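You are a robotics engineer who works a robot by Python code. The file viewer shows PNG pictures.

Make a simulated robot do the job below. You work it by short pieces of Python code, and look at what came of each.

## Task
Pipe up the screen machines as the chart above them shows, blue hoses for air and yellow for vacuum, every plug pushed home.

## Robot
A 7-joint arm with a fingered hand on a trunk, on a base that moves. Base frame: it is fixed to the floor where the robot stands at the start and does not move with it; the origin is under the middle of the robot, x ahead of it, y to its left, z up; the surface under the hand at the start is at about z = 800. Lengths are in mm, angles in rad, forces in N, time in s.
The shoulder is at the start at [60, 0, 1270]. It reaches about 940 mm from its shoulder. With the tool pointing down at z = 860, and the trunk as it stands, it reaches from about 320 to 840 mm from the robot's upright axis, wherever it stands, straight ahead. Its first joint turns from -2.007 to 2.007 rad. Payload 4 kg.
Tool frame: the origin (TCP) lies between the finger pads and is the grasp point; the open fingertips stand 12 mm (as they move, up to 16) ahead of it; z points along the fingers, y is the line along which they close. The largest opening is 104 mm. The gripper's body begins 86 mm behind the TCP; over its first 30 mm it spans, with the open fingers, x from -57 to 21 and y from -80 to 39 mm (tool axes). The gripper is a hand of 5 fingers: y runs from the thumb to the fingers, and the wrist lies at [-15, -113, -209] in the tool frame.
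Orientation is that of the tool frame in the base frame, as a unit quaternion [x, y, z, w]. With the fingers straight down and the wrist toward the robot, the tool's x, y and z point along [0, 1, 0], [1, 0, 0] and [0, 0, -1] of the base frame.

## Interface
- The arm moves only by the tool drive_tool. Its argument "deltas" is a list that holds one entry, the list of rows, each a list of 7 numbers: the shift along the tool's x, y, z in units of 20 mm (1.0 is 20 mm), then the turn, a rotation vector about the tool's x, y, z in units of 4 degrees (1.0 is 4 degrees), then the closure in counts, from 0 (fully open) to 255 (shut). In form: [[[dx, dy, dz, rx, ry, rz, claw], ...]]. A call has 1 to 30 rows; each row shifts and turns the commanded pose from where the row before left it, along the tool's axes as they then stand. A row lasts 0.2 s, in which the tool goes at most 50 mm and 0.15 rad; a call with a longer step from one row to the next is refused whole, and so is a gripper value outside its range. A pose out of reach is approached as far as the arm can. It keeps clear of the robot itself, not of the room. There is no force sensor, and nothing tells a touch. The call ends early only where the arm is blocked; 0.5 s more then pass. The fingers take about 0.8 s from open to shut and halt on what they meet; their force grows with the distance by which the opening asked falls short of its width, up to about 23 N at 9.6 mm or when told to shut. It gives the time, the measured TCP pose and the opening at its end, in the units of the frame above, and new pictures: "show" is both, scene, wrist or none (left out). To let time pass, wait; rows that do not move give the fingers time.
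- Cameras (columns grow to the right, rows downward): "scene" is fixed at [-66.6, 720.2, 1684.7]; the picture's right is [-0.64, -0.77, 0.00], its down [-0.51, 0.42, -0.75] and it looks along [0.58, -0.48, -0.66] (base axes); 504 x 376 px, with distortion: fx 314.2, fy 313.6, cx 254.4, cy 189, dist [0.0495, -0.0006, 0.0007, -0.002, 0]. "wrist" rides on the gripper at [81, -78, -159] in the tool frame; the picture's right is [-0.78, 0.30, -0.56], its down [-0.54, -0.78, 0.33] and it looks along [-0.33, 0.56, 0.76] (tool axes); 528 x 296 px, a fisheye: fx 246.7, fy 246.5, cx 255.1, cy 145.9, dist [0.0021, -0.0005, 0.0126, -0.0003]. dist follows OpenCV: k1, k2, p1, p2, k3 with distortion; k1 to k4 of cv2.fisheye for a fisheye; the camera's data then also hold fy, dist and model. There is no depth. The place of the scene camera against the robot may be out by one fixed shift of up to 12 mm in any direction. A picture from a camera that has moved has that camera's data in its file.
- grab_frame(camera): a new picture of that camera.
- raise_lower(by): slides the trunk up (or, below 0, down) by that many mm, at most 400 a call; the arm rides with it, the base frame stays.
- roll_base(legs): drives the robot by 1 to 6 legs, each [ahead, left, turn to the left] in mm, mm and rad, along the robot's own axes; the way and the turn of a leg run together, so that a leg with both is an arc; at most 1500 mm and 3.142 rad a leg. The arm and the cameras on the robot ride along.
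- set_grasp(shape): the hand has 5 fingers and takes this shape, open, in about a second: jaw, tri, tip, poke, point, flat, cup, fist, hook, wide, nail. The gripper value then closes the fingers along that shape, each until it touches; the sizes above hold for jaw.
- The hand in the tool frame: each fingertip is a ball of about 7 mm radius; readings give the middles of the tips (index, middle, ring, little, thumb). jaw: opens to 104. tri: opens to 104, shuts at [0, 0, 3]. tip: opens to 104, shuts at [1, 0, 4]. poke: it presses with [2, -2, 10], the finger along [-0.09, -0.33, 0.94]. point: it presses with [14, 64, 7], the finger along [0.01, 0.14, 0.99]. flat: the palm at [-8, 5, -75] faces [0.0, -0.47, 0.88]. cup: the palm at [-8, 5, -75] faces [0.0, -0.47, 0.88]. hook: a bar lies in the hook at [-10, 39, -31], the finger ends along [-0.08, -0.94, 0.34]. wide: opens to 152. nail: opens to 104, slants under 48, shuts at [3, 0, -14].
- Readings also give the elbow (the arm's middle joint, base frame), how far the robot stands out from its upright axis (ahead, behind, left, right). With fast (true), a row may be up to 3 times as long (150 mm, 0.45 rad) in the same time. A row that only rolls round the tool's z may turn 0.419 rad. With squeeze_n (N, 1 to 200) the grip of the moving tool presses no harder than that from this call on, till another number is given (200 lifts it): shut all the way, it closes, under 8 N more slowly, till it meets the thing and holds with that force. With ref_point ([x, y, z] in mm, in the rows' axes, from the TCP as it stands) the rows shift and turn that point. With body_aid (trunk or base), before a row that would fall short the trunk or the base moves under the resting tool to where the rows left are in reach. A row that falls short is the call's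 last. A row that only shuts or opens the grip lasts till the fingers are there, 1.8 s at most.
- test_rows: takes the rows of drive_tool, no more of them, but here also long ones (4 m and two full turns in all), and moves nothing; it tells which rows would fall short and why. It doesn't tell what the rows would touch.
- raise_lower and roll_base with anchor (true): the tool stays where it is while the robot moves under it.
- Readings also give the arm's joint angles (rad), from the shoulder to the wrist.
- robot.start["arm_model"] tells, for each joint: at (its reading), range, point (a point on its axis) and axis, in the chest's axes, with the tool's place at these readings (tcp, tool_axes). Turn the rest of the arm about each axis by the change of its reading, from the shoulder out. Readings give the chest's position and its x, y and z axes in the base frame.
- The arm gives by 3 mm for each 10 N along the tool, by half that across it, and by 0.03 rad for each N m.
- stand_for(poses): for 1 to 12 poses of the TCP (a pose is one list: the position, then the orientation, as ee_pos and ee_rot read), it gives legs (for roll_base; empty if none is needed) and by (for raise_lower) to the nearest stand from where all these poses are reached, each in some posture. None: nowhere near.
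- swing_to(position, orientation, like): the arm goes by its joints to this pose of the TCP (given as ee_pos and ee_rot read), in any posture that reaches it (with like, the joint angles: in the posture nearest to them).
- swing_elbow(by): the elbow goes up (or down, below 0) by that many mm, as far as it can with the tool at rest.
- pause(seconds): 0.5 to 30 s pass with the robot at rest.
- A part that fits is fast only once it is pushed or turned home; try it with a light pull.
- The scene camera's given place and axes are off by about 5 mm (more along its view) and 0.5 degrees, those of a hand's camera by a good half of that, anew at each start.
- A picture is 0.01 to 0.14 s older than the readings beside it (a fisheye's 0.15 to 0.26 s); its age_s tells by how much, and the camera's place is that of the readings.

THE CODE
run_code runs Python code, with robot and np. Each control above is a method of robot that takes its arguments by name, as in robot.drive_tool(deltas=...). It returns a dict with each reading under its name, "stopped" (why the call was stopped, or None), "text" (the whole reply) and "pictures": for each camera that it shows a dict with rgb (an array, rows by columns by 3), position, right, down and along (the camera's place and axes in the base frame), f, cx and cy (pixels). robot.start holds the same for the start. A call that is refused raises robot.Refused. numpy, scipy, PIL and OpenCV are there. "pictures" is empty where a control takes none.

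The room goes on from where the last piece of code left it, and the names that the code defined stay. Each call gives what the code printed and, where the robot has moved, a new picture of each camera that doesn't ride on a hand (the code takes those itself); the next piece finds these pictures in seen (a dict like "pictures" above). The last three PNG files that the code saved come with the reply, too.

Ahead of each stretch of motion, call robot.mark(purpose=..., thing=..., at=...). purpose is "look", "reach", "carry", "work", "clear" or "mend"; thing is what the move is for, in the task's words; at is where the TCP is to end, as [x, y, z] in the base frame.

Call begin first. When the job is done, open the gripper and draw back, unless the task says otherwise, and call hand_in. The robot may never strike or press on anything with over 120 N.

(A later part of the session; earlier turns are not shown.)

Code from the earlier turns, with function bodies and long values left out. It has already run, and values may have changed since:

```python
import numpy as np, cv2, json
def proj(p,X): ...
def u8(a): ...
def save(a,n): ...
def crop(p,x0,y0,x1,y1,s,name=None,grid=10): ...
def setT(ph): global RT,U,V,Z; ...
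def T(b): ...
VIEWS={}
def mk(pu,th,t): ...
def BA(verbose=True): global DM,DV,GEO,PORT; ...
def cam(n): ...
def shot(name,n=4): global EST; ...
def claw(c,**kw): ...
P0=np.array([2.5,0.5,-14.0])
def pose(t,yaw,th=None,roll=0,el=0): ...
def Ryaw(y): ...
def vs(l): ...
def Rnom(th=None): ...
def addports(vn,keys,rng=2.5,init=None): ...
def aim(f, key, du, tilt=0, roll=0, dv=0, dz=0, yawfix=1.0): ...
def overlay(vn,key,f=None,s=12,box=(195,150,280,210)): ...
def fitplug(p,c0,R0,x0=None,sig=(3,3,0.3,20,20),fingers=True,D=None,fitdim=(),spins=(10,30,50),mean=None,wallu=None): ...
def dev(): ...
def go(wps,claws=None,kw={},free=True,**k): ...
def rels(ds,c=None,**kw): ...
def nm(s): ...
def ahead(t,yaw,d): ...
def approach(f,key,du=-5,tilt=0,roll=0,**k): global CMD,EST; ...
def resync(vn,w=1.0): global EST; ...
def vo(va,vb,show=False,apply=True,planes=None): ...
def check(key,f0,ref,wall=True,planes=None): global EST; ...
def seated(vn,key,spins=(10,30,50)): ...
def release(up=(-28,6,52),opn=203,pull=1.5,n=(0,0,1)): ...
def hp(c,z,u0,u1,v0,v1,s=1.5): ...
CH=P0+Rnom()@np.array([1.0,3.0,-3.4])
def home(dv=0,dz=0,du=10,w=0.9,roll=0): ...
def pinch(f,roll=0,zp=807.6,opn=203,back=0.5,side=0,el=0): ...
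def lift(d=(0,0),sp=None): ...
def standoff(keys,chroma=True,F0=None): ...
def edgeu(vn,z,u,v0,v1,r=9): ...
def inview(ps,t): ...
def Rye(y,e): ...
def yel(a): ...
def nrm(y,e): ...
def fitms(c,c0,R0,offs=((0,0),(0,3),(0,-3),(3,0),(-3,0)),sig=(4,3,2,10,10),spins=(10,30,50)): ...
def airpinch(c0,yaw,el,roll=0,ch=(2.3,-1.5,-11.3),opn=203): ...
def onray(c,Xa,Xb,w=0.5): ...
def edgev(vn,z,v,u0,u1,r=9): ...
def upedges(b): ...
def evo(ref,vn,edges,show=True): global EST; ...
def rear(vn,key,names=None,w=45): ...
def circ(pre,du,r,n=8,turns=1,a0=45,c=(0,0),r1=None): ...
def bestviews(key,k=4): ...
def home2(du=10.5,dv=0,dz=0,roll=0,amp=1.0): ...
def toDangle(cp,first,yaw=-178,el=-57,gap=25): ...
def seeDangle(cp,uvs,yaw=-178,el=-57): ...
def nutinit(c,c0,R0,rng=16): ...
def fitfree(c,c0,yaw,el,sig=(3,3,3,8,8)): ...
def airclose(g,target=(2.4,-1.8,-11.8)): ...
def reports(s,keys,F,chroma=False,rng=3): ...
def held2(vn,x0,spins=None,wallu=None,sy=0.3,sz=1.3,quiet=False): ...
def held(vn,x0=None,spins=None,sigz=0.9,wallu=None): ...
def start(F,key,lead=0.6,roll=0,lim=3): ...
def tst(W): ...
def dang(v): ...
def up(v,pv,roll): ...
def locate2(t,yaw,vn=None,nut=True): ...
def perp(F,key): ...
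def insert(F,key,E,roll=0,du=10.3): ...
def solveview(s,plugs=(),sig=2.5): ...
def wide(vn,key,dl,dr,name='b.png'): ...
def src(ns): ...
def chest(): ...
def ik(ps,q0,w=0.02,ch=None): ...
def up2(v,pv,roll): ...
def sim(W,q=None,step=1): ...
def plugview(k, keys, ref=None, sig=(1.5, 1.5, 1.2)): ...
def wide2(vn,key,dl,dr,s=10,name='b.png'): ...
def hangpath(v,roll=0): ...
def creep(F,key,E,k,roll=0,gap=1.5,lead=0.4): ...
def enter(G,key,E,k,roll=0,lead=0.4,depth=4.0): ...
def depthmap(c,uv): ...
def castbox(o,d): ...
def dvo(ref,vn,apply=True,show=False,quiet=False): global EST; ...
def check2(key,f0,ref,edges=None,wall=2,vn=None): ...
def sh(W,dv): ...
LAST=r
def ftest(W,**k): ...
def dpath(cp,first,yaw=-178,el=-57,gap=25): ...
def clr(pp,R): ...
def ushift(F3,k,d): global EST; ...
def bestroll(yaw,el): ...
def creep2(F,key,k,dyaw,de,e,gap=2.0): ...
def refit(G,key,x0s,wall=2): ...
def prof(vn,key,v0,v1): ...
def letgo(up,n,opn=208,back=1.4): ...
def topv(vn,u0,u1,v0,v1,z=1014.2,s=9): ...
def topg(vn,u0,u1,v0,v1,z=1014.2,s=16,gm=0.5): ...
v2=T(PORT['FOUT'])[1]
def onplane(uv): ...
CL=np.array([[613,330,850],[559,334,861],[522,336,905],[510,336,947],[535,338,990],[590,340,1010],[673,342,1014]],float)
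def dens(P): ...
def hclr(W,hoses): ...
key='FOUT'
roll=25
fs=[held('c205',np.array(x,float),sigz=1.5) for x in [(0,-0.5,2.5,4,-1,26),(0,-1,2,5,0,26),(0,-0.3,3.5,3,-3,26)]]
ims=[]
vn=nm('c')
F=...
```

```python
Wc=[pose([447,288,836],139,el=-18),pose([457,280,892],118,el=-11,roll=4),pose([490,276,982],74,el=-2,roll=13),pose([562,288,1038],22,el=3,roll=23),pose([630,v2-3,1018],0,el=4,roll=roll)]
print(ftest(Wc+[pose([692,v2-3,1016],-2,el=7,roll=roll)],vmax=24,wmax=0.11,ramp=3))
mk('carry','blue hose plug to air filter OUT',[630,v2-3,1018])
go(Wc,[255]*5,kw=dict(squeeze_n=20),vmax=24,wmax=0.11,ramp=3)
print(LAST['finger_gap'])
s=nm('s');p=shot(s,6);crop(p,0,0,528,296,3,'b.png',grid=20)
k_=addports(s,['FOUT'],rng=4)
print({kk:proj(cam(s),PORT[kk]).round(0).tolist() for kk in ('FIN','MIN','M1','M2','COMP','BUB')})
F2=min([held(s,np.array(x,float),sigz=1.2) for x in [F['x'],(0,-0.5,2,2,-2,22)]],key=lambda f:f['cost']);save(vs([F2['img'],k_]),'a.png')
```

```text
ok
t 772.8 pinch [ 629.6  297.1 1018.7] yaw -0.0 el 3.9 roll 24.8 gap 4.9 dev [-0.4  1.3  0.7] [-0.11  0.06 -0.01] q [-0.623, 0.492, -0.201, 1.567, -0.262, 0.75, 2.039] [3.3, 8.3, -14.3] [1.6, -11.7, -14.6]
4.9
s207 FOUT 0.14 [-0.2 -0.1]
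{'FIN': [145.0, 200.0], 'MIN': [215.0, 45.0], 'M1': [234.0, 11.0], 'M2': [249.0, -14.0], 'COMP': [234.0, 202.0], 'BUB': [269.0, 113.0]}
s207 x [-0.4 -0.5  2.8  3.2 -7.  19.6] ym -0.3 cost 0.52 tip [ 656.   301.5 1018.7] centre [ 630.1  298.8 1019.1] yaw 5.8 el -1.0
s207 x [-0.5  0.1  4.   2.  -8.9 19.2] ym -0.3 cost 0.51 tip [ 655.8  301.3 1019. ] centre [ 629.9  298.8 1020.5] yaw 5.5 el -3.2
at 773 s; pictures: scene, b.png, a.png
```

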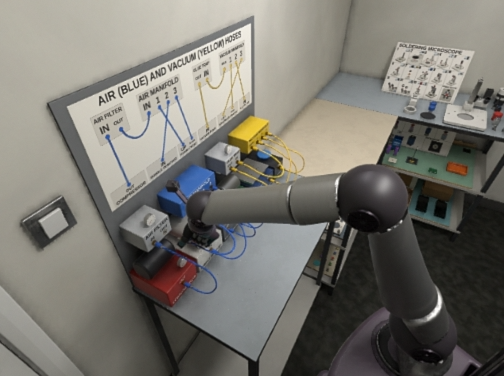

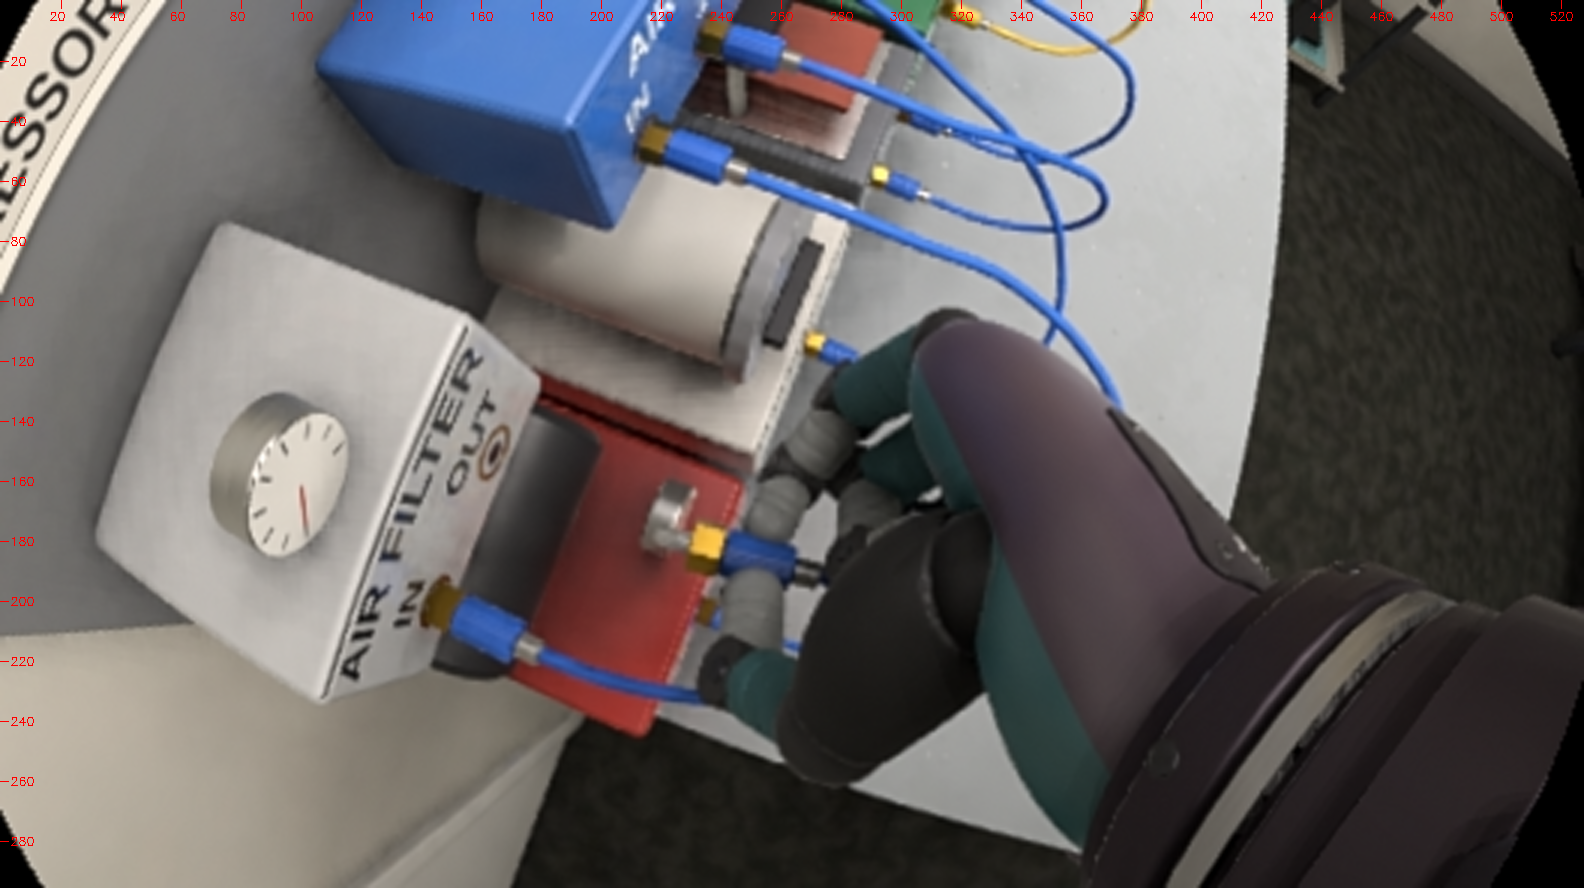

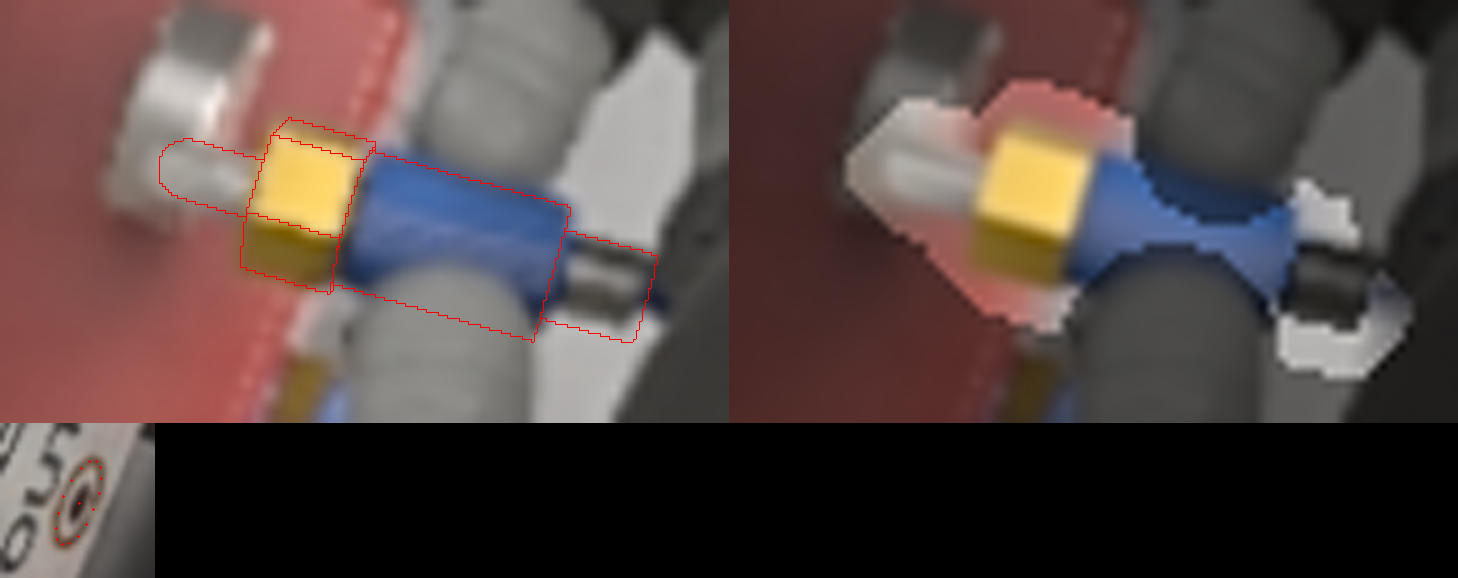

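```python
solveview(s,['FIN','MIN','M1','BUB','UP'])
for kk in ('FIN','MIN','M1'): 
    c=cam(s);t=T(PORT[kk]);f_=fitplug(c,PORT[kk]-17*U,Ryaw(0),sig=(3,3,3,2,1),spins=(10,30,50),wallu=t[0]-0.8);print(kk,T(f_['c']-PORT[kk]).round(1),f_['sd'].round(1))
F2=held(s,np.r_[-0.45,-0.3,3.2,2.6,-8,19.5],sigz=1.3);resync(s);save(F2['img'],'a.png')
pa,Ra=aim(F2,key,9,0,roll);print(T(pa+Ra@P0).round(1),np.round(yel(Ra@Rnom()[:,0]),1))
hclr([aim(F2,key,-5,0,roll),(pa,Ra)],[np.vstack([CL,[706,342.7,1014.2]])])
```

```text
s207 FIN centre-port [-16.8   0.3   0. ] [ 0.2  0.3  0.  -1.3 -0.2 65.4] cost 0.34
s207 MIN centre-port [-18.3   1.5   0.2] [-1.3  1.5  0.2 -2.5  0.7 12.4] cost 0.49
s207 M1 centre-port [-18.3   0.3   0.1] [-1.3  0.3  0.1 -0.8  0.1 23.1] cost 0.47
s207 BUB centre-port [-17.2   0.4  -0. ] [-0.2  0.4 -0.   2.   0.  28.4] cost 0.44
s207 UP centre-port [-17.5   1.7   0. ] [-0.5  1.7  0.  -0.8  0.6 17.4] cost 0.39
view shift [-0.2 -0.3  0.6] [-0.06  0.02  0.14] res [ 0.7  1.1  1.2 -0.1 -0.9 -2.4 -1.8  0.5  0.1  0.6  0.4 -0.8] sd [0.2 0.2 0.5]
FIN [-17.7  -0.3   2.4] [0.2 0.2 0.6 0.6 0.9 3.9]
MIN [-18.5   1.8   1.8] [0.1 0.1 0.1 0.5 0.7 0.9]
M1 [-18.4   1.    1.9] [0.1 0.3 0.4 0.8 0.8 1.4]
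s207 x [ -0.7  -0.    3.9   0.8 -11.8  18.7] ym -0.3 cost 0.51 tip [ 655.3  301.1 1018. ] centre [ 629.6  298.4 1020.9] yaw 5.8 el -6.5
[ 689.1  296.3 1012.4] [-5.8 10.4]
[ 634.  296. 1018.] 0 [16] table 201
[ 647.  296. 1015.] -2 [12] table 198
[ 671.  296. 1012.] -5 [9] table 195
[ 684.  296. 1012.] -6 [9] table 195
[ 689.  296. 1012.] -6 [9] table 195
at 773 s; pictures: a.png
```

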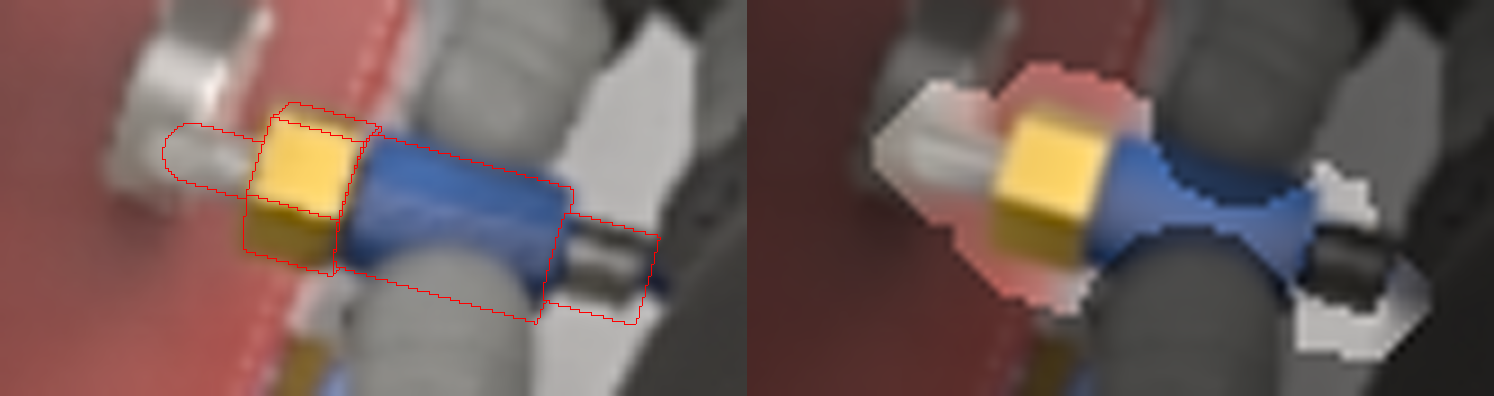

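```python
def heldfix(vn,pitch,y=-0.5,spin=20,wallu=None):
    c=cam(vn);tp,tR=c['tool2']
    f=fitplug(c,tp+tR@CH,tR@Rnom(),x0=np.r_[-0.5,y,2.9,2.6+0.47*(pitch+8),pitch,spin],spins=(spin,),sig=(3,0.03,4,20,0.05),wallu=wallu,mean=[0,y,0,1.6,pitch])
    f['tipt']=tR.T@(f['tip']-tp);f['at']=tR.T@f['a'];f['ct']=tR.T@(f['c']-tp);return f
ims=[]
for vv in ('c205','c206',s):
    o=[heldfix(vv,pi_) for pi_ in (-14,-11,-8,-5,-2,1)];print(vv,[(round(f['cost'],3),f['x'][[2,3,5]].round(1).tolist()) for f in o])
ims=[o[i]['img'][60:360,100:700] for i in (1,2,3,4)]
save(np.vstack([np.hstack(ims[:2]),np.hstack(ims[2:])]),'a.png')
```

```text
c205 [(np.float64(0.298), [3.8, -0.1, 18.6]), (np.float64(0.293), [3.4, 1.4, 20.5]), (np.float64(0.286), [3.5, 2.7, 20.5]), (np.float64(0.298), [3.6, 3.7, 19.3]), (np.float64(0.301), [3.6, 5.1, 19.3]), (np.float64(0.308), [3.6, 6.2, 18.7])]
c206 [(np.float64(0.307), [2.6, -0.0, 21.3]), (np.float64(0.304), [3.3, 1.2, 18.7]), (np.float64(0.307), [3.2, 2.6, 19.7]), (np.float64(0.298), [3.3, 3.9, 19.0]), (np.float64(0.316), [3.3, 5.7, 19.7]), (np.float64(0.321), [3.3, 6.6, 19.0])]
s207 [(np.float64(0.528), [3.1, 0.1, 18.3]), (np.float64(0.522), [3.0, 1.1, 17.8]), (np.float64(0.51), [2.9, 2.9, 19.3]), (np.float64(0.502), [2.8, 4.2, 19.5]), (np.float64(0.512), [3.2, 5.8, 18.8]), (np.float64(0.518), [2.9, 6.9, 19.0])]
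at 773 s; pictures: a.png
```

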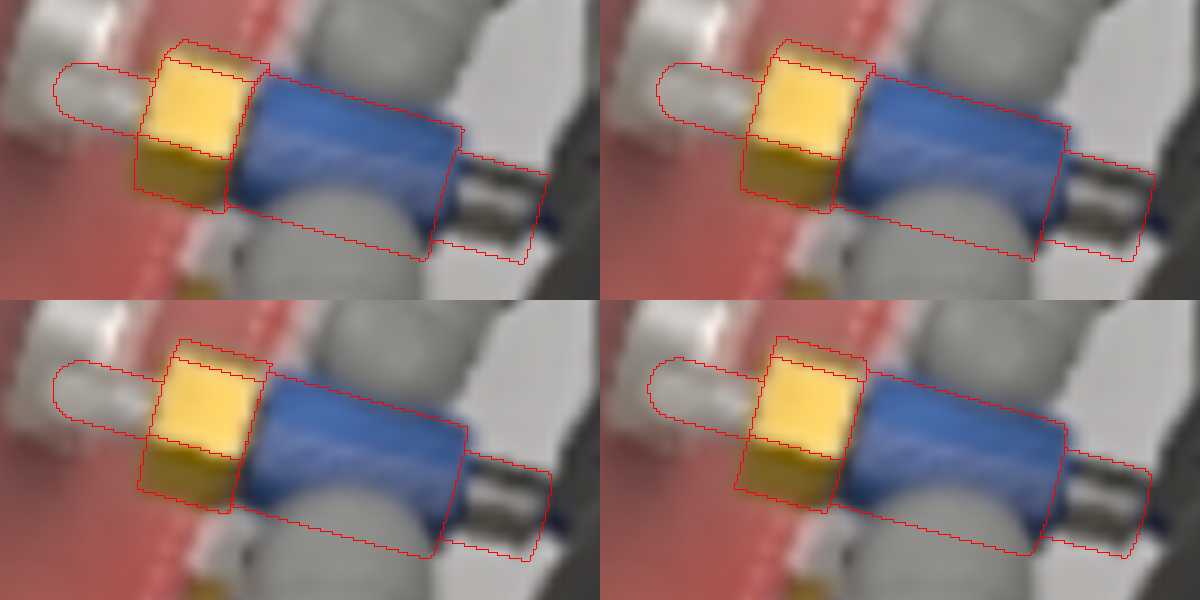

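```python
F2=heldfix(s,-6.3);print(F2['x'].round(1))
mk('work','blue hose plug into air filter OUT',T(PORT[key])-[17,0,0])
approach(F2,key,du=-5.5,tilt=0,roll=roll)
def check3(key,ref,pitch=-6.3):
    vn=nm('k');shot(vn);dvo(ref,vn);t=T(PORT[key]);cc=T(cam(vn)['position']);wu=t[0]-1.2-max(0,cc[0]-t[0])*(1057-t[2])/(cc[2]-1057)
    f=heldfix(vn,pitch,wallu=wu);f['vn']=vn;f['e']=T(f['tip']-PORT[key])
    print(f['x'].round(1),'cost %.2f'%f['cost'],'tip-port',f['e'].round(1),'centre-port',T(f['c']-PORT[key]).round(1),'dev',dev()[0])
    save(vs([overlay(vn,key,f),cv2.resize(f['img'],(1020,int(f['img'].shape[0]*1020/f['img'].shape[1])))]),'a.png');return f
F3=check3(key,s);k=F3['vn']
d=plugview(k,['FIN','MIN','M1'],s)
save(np.vstack([topv(s,664,712,275,365),topv(k,664,712,275,365)]),'b.png')
crop(VIEWS[k],0,0,528,296,3,'c.png',grid=20)
```

```text
[-0.3 -0.5  3.4  4.4 -6.3 19.1]
t 774.8 pinch [ 674.2  296.3 1010.7] yaw -6.8 el 4.0 roll 25.5 gap 4.9 dev [ 0.2 -0.3 -2.4] [ 0.11 -0.22 -0.09] q [-0.63, 0.627, -0.225, 1.375, -0.229, 0.841, 2.133] [3.3, 8.3, -14.3] [1.6, -11.7, -14.6]
dvo s207 k208 d [-1.   0.3  0.4] [ 0.18  0.08 -0.2 ] sd [0.17 0.13 0.16] rms 0.55
[-0.3 -0.5  2.5  3.5 -6.3 20.8] cost 0.39 tip-port [-6.4 -0.4 -1.3] centre-port [-32.4   0.   -1.2] dev [-1.  -0.2  0.3]
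k208 FIN centre-port [-18.3   0.6   0.1] [-1.3  0.6  0.1  0.4 -0.8 10.6] cost 0.27
s207 FIN centre-port [-16.9   0.2  -0.1] [ 0.1  0.2 -0.1 -0.7 -0.2  6.7] cost 0.33
k208 MIN centre-port [-18.9   0.9   0.3] [-1.9  0.9  0.3 -2.9  0.4 10.8] cost 0.63
s207 MIN centre-port [-18.1   1.    0.3] [-1.1  1.   0.3 -2.4  0.6 12.6] cost 0.50
k208 M1 centre-port [-18.9   0.2   0.3] [-1.9  0.2  0.3 -3.5 -1.  22.5] cost 0.54
s207 M1 centre-port [-17.8  -0.4   0.1] [-0.8 -0.4  0.1 -0.8  0.2 22.5] cost 0.48
shift [ 1.1 -0.3 -0.2] res [-1.3 -0.6  1.   1.3  0.5 -0.8] sd [0.1 0.2 0.3]
at 775 s; pictures: scene, a.png, b.png, c.png
```

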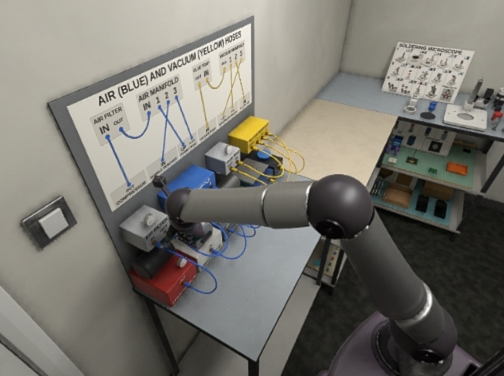

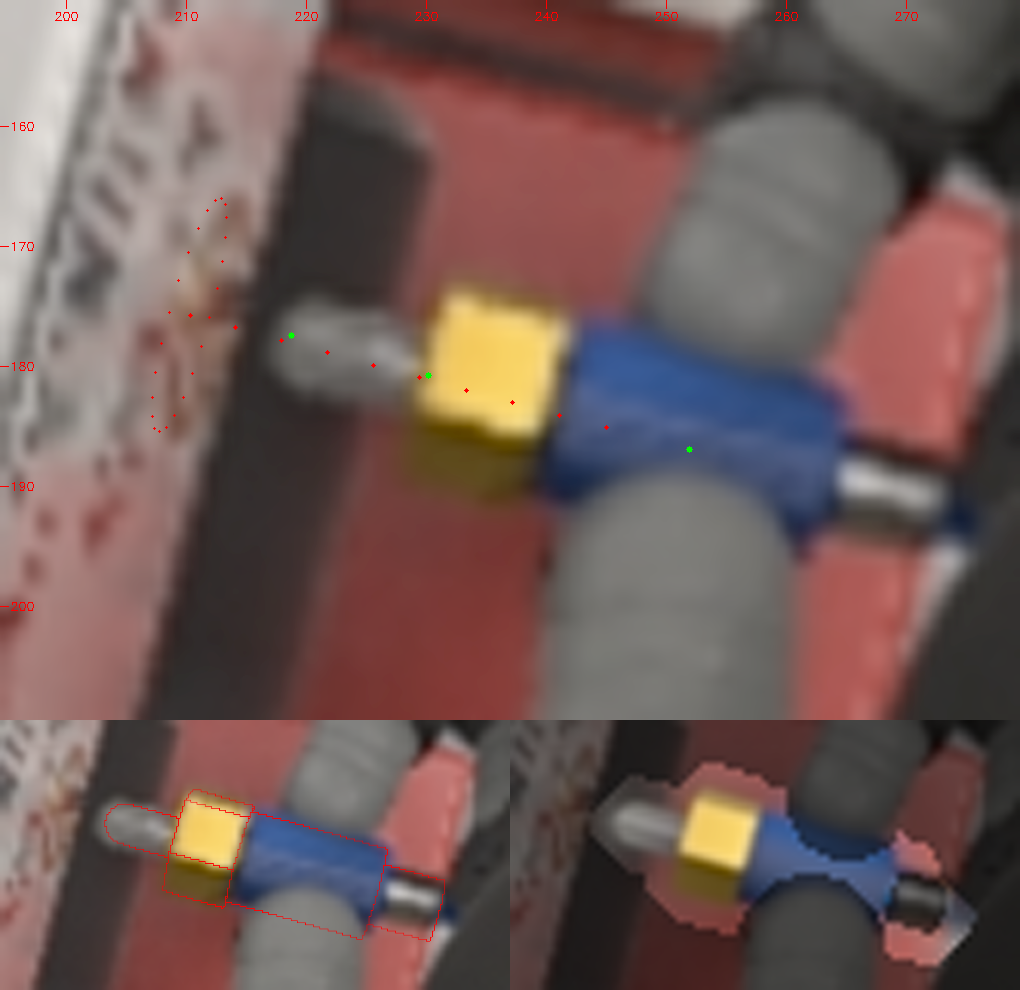

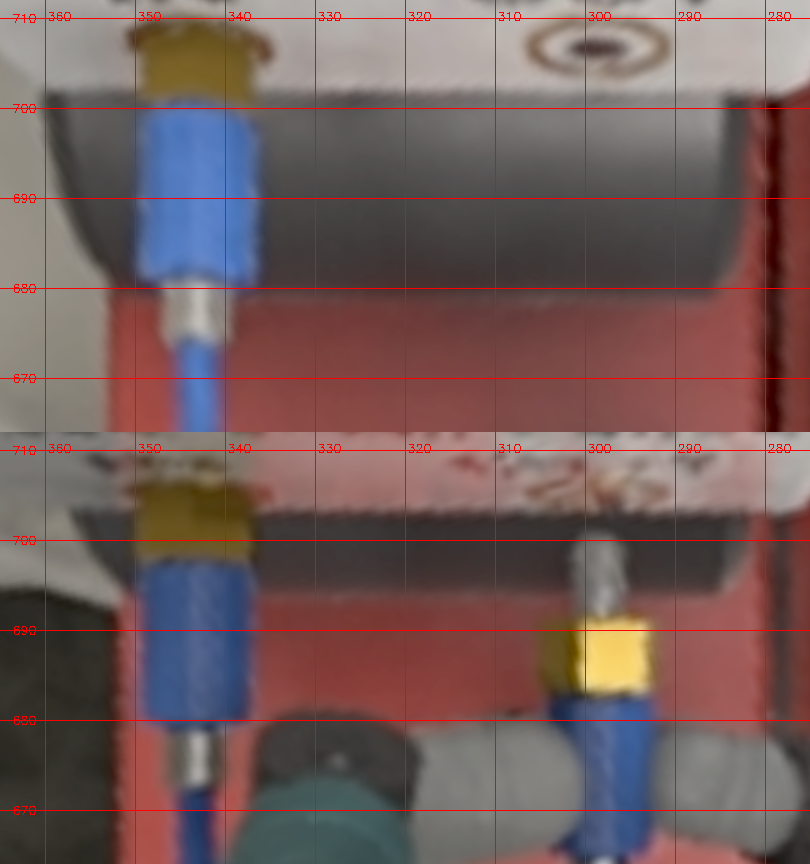

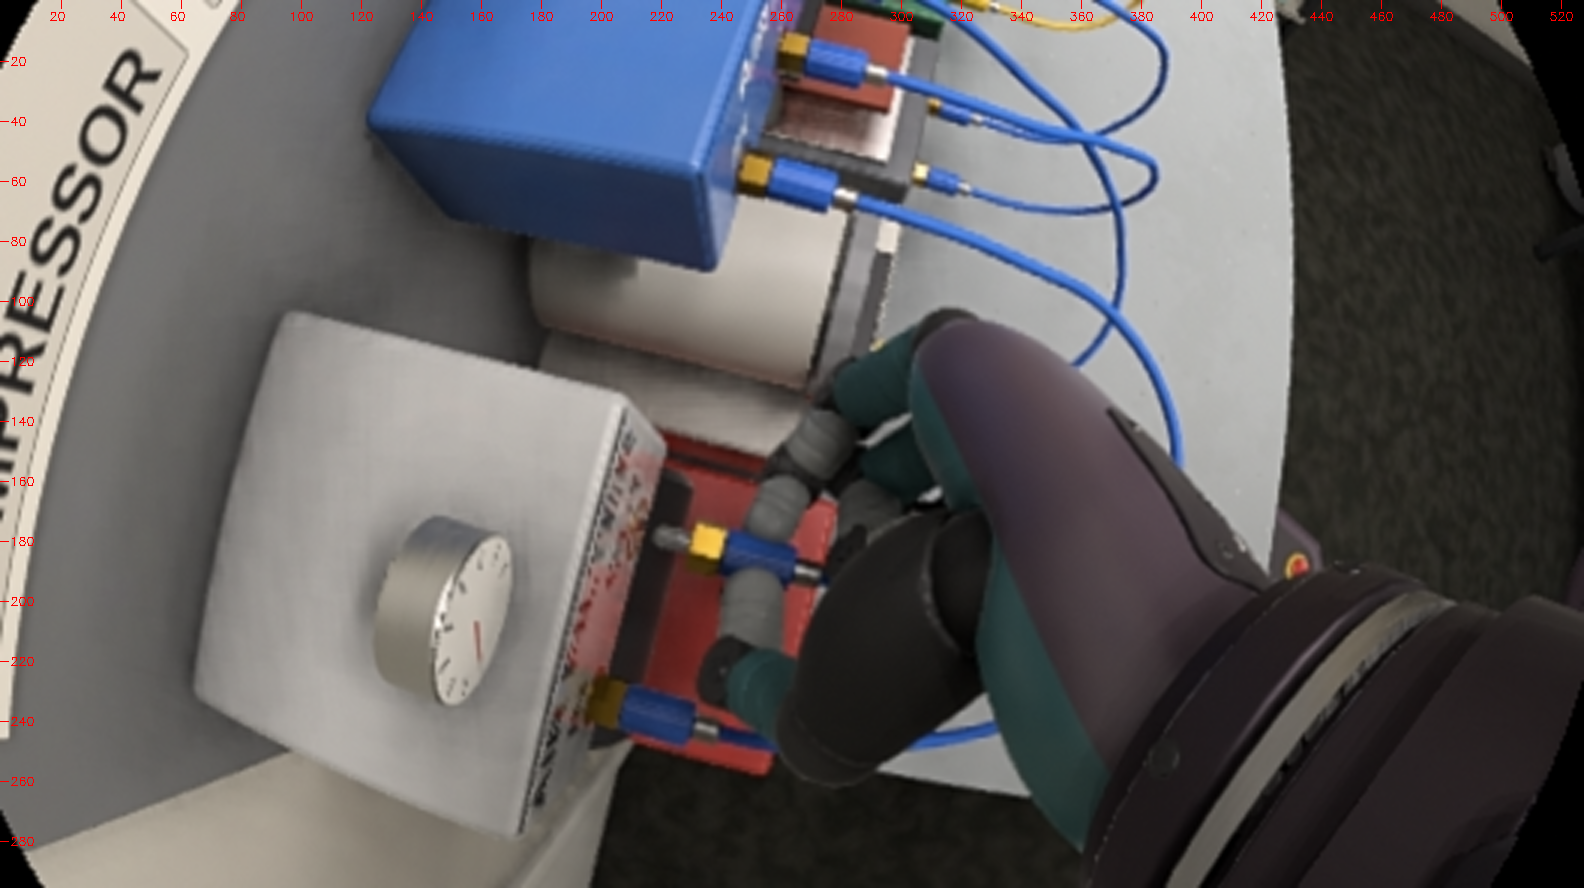

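```python
ushift(F3,k,[1.1])
rels([[1.4,0.2,0.9],[2.2,0,0],[2.3,0,0],[2.3,0.3,0.1],[0,0,0]])
G=check3(key,k)
save(topv(G['vn'],664,712,275,365),'b.png')
f_=held(G['vn'],G['x'],sigz=1.3,wallu=704.5)
```

```text
t 776.2 pinch [ 679.9  295.6 1013.9] yaw -7.0 el 3.8 roll 25.6 gap 4.9 dev [-2.3 -1.4  0.5] [ 0.15  0.02 -0.26] q [-0.621, 0.646, -0.222, 1.337, -0.222, 0.862, 2.121] [3.3, 8.3, -14.3] [1.6, -11.7, -14.6]
dvo k208 k209 d [ 0.1  0.  -0.1] [-0.06 -0.11  0.11] sd [0.12 0.09 0.11] rms 0.17
[-0.6 -0.5  3.3  4.8 -6.3 16.4] cost 0.41 tip-port [ 1.1 -0.8  1.3] centre-port [-24.9  -0.9   1.2] dev [-1.4 -1.4  1. ]
k209 x [ -1.1  -0.5   3.1   2.3 -12.4  17.4] ym -0.3 cost 0.38 tip [ 706.9  298.2 1012.3] centre [ 681.   298.  1015.1] yaw 0.5 el -6.3
at 776 s; pictures: scene, a.png, b.png
```

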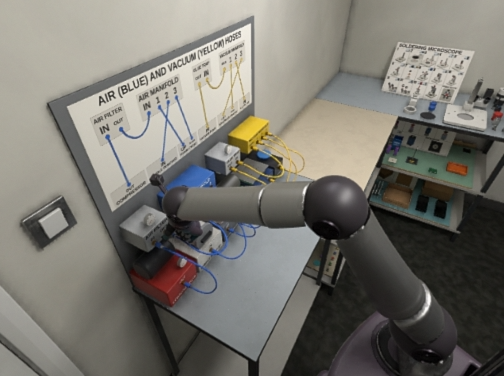

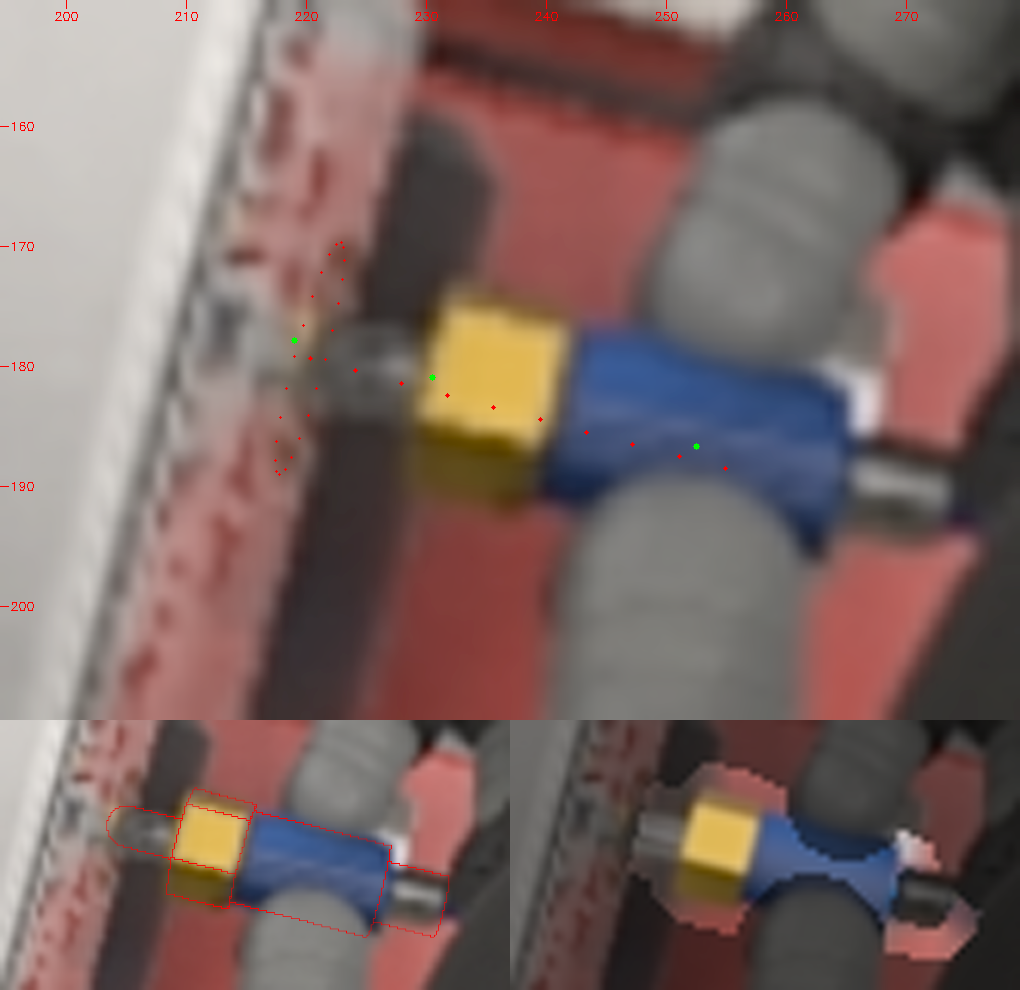

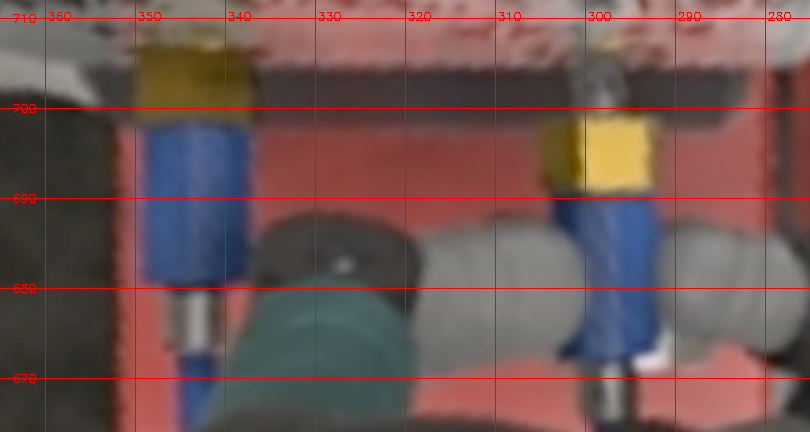

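```python
rels([[0.6,0.6,-0.8],[1.6,0.2,-0.2],[1.8,0.3,0],[0,0,0]])
G=check3(key,k,-8)
save(topv(G['vn'],664,712,275,365),'b.png')
f_=held(G['vn'],G['x'],sigz=1.3,wallu=704.5)
```

```text
t 777.2 pinch [ 683.1  295.4 1011.9] yaw -7.0 el 3.8 roll 25.5 gap 5.1 dev [-3.1 -2.7 -0.5] [ 0.04  0.05 -0.28] q [-0.621, 0.658, -0.222, 1.323, -0.22, 0.866, 2.122] [3.3, 8.3, -14.3] [1.1, -11.2, -15.4]
dvo k208 k210 d [-0.7  0.3 -0.4] [ 0.07 -0.02  0.11] sd [0.13 0.09 0.11] rms 0.16
[-1.4 -0.5  2.8  4.4 -8.  21.6] cost 0.51 tip-port [ 2.2  0.2 -1.5] centre-port [-23.8  -0.   -0.7] dev [-3.5 -1.9  0.6]
k210 x [-1.5 -0.6  2.8  3.7 -9.1 20.5] ym -0.6 cost 0.48 tip [ 708.4  298.8 1012.1] centre [ 682.5  298.7 1013.4] yaw 0.3 el -2.9
at 777 s; pictures: scene, a.png, b.png
```

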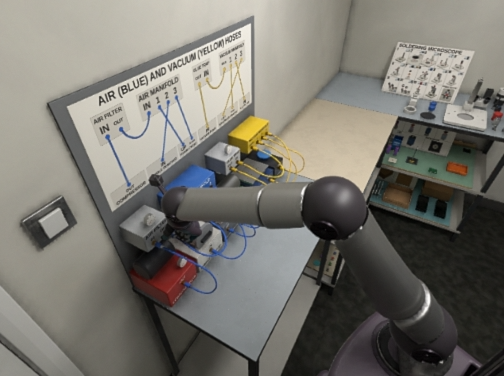

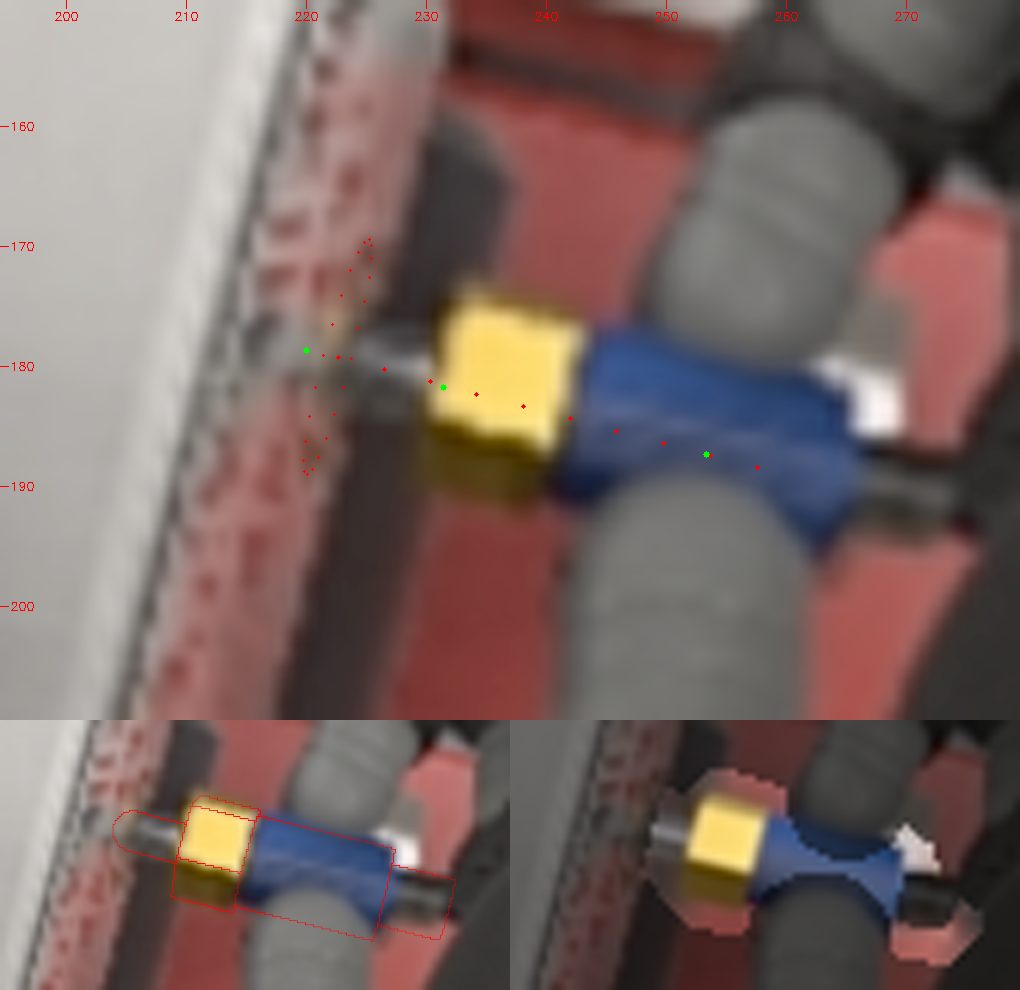

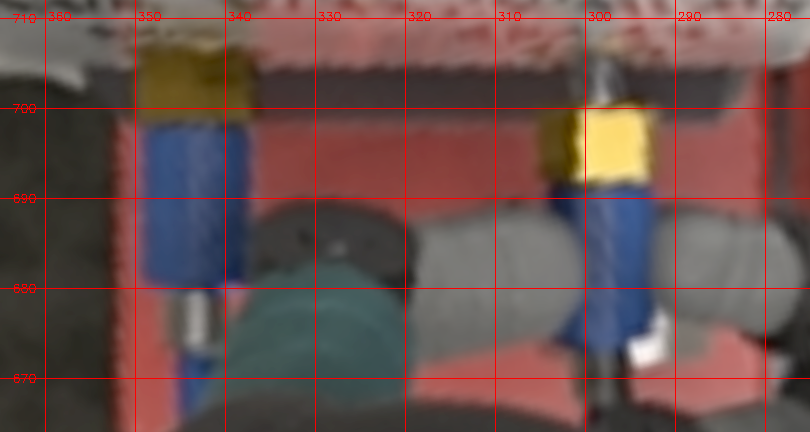

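```python
home2(10.5,-0.8,-0.2,roll)
H=check3(key,k,-8)
save(topv(H['vn'],664,712,275,365),'b.png')
f_=held(H['vn'],H['x'],sigz=1.3,wallu=704.5)
```

```text
t 779.4 pinch [ 690.4  297.  1013.8] yaw -7.2 el 3.9 roll 25.6 gap 6.4 dev [-6.3 -1.4  1.1] [ 0.18 -0.05 -0.51] q [-0.616, 0.679, -0.22, 1.286, -0.215, 0.881, 2.119] [3.8, 7.7, -15.2] [1.1, -11.2, -15.4]
dvo k208 k211 d [-0.6  0.4 -0.9] [-0.   -0.07  0.16] sd [0.15 0.1  0.13] rms 0.21
[-2.4 -0.5  4.   2.6 -8.  17.3] cost 0.43 tip-port [ 8.2 -0.4  0.3] centre-port [-17.8   0.2   1.3] dev [-6.9 -1.6  1.3]
k211 x [ -2.7  -0.4   4.4   1.  -11.2  16.4] ym -0.3 cost 0.40 tip [ 714.1  298.3 1013.3] centre [ 688.2  298.9 1016. ] yaw -1.3 el -5.9
at 779 s; pictures: scene, a.png, b.png
```

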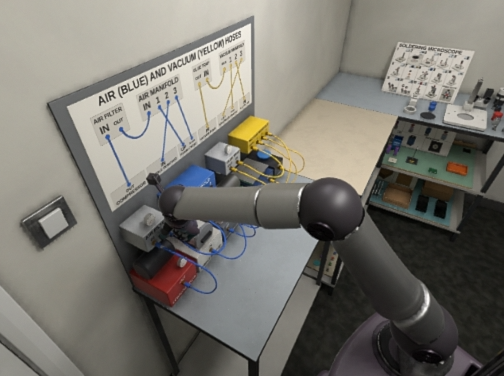

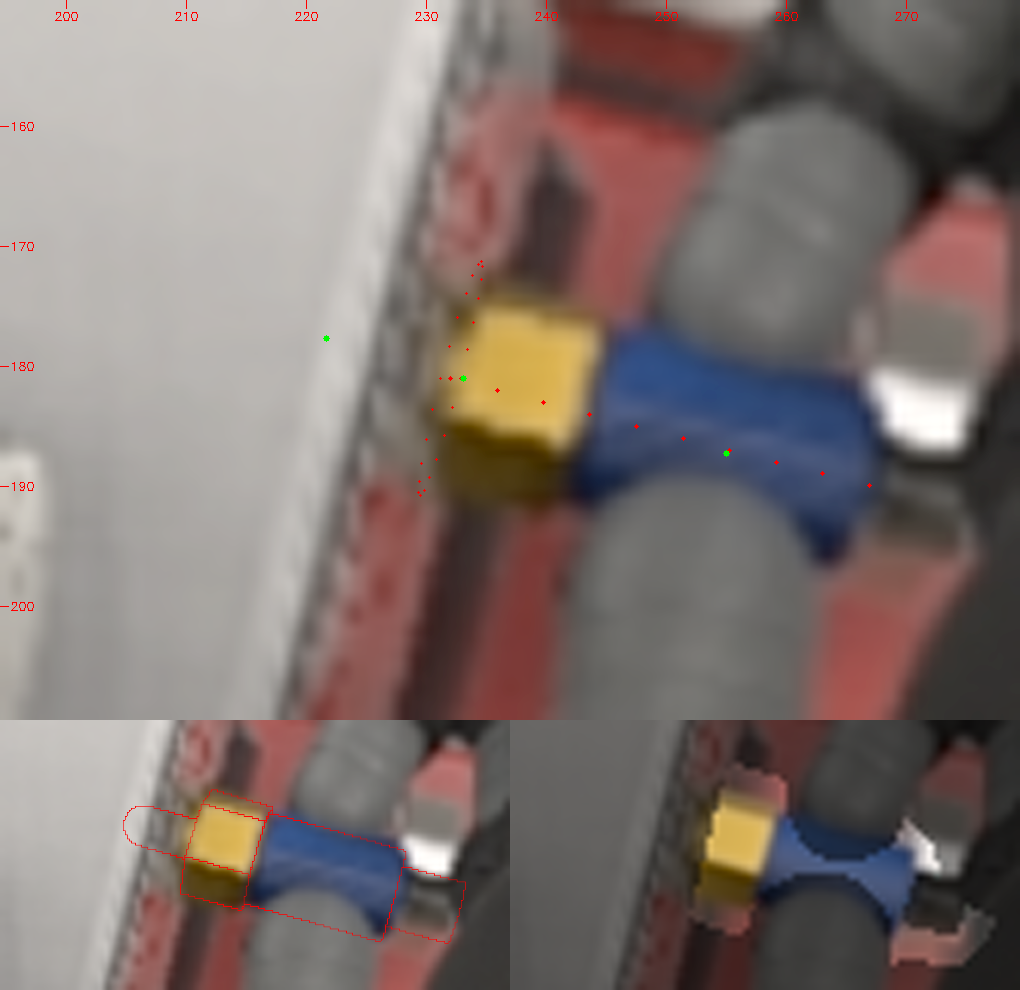

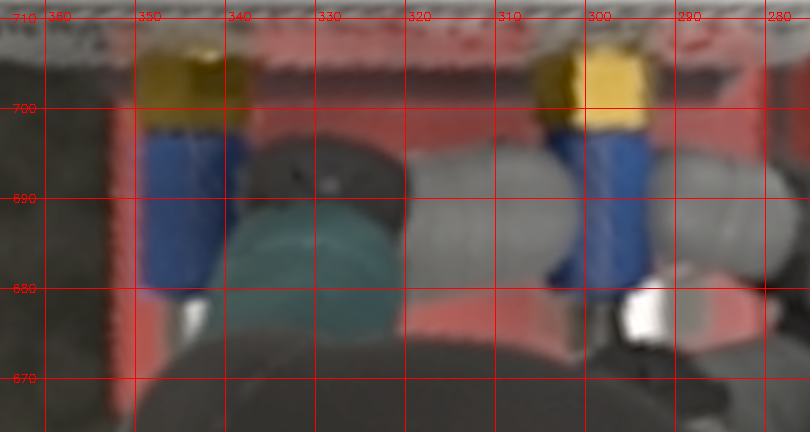

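```python
mk('clear','blue hose plug in air filter OUT',[654,277,1066])
release(up=(-36,-20,52),opn=210,pull=2.0,n=(0,-0.42,0.9))
vn=nm('r');p=shot(vn,6);crop(p,0,0,528,296,3,'b.png',grid=20)
solveview(vn,['FIN','MIN','M1'])
for kk in ('FIN','FOUT','MIN','M1','M2','M3'): g1=seated(vn,kk)
save(topv(vn,664,712,185,360,s=8),'a.png')
```

```text
t 780.2 pinch [ 689.6  295.9 1014.4] yaw -6.9 el 4.0 roll 25.5 gap 5.7 dev [ 1.8 -2.   1.3] [-0.   -0.1  -0.19] q [-0.62, 0.667, -0.222, 1.306, -0.216, 0.871, 2.119] [3.8, 7.7, -15.2] [2.4, -12.0, -16.3]
t 782.0 pinch [ 653.5  276.5 1065.1] yaw -6.8 el 3.9 roll 25.5 gap 18.6 dev [ 0.6 -1.4  0. ] [ 0.09 -0.02 -0.04] q [-0.607, 0.51, -0.232, 1.393, -0.218, 0.927, 2.061] [2.6, 17.3, -13.7] [2.7, -17.3, -14.8]
r212 FIN centre-port [-18.1   0.5   0. ] [-1.1  0.5  0.  -0.1 -0.8 66. ] cost 0.35
r212 MIN centre-port [-18.5   0.7   0.1] [-1.5  0.7  0.1 -2.   0.6 12.5] cost 0.53
r212 M1 centre-port [-18.5  -0.1   0.2] [-1.5 -0.1  0.2  1.1 -0.4 27.5] cost 0.51
view shift [ 1.1 -0.4 -0.4] [ 0.   -0.    0.03] res [ 0.4  0.2 -0.1 -1.  -0.4  0.8] sd [0.3 0.3 0.7]
r212 FIN centre-port [-17.3   0.1   0.1] [-0.3  0.1  0.1  0.2 -0.9  9.7] cost 0.38
r212 FOUT centre-port [-17.   -0.4   0.1] [ 0.  -0.4  0.1 -0.4 -1.  43.1] cost 0.26
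r212 MIN centre-port [-17.5   0.4   0. ] [-0.5  0.4  0.  -2.   0.7 72.4] cost 0.52
r212 M1 centre-port [-17.5  -0.3   0. ] [-0.5 -0.3  0.  -0.3 -0.6 25.6] cost 0.53
r212 M2 centre-port [-18.   -0.5   0.2] [-1.  -0.5  0.2 -0.8 -1.5  1.6] cost 0.58
r212 M3 centre-port [-17.1  -0.2   0.1] [-0.1 -0.2  0.1 -0.1 -0.4 29. ] cost 0.30
at 782 s; pictures: scene, b.png, a.png
```

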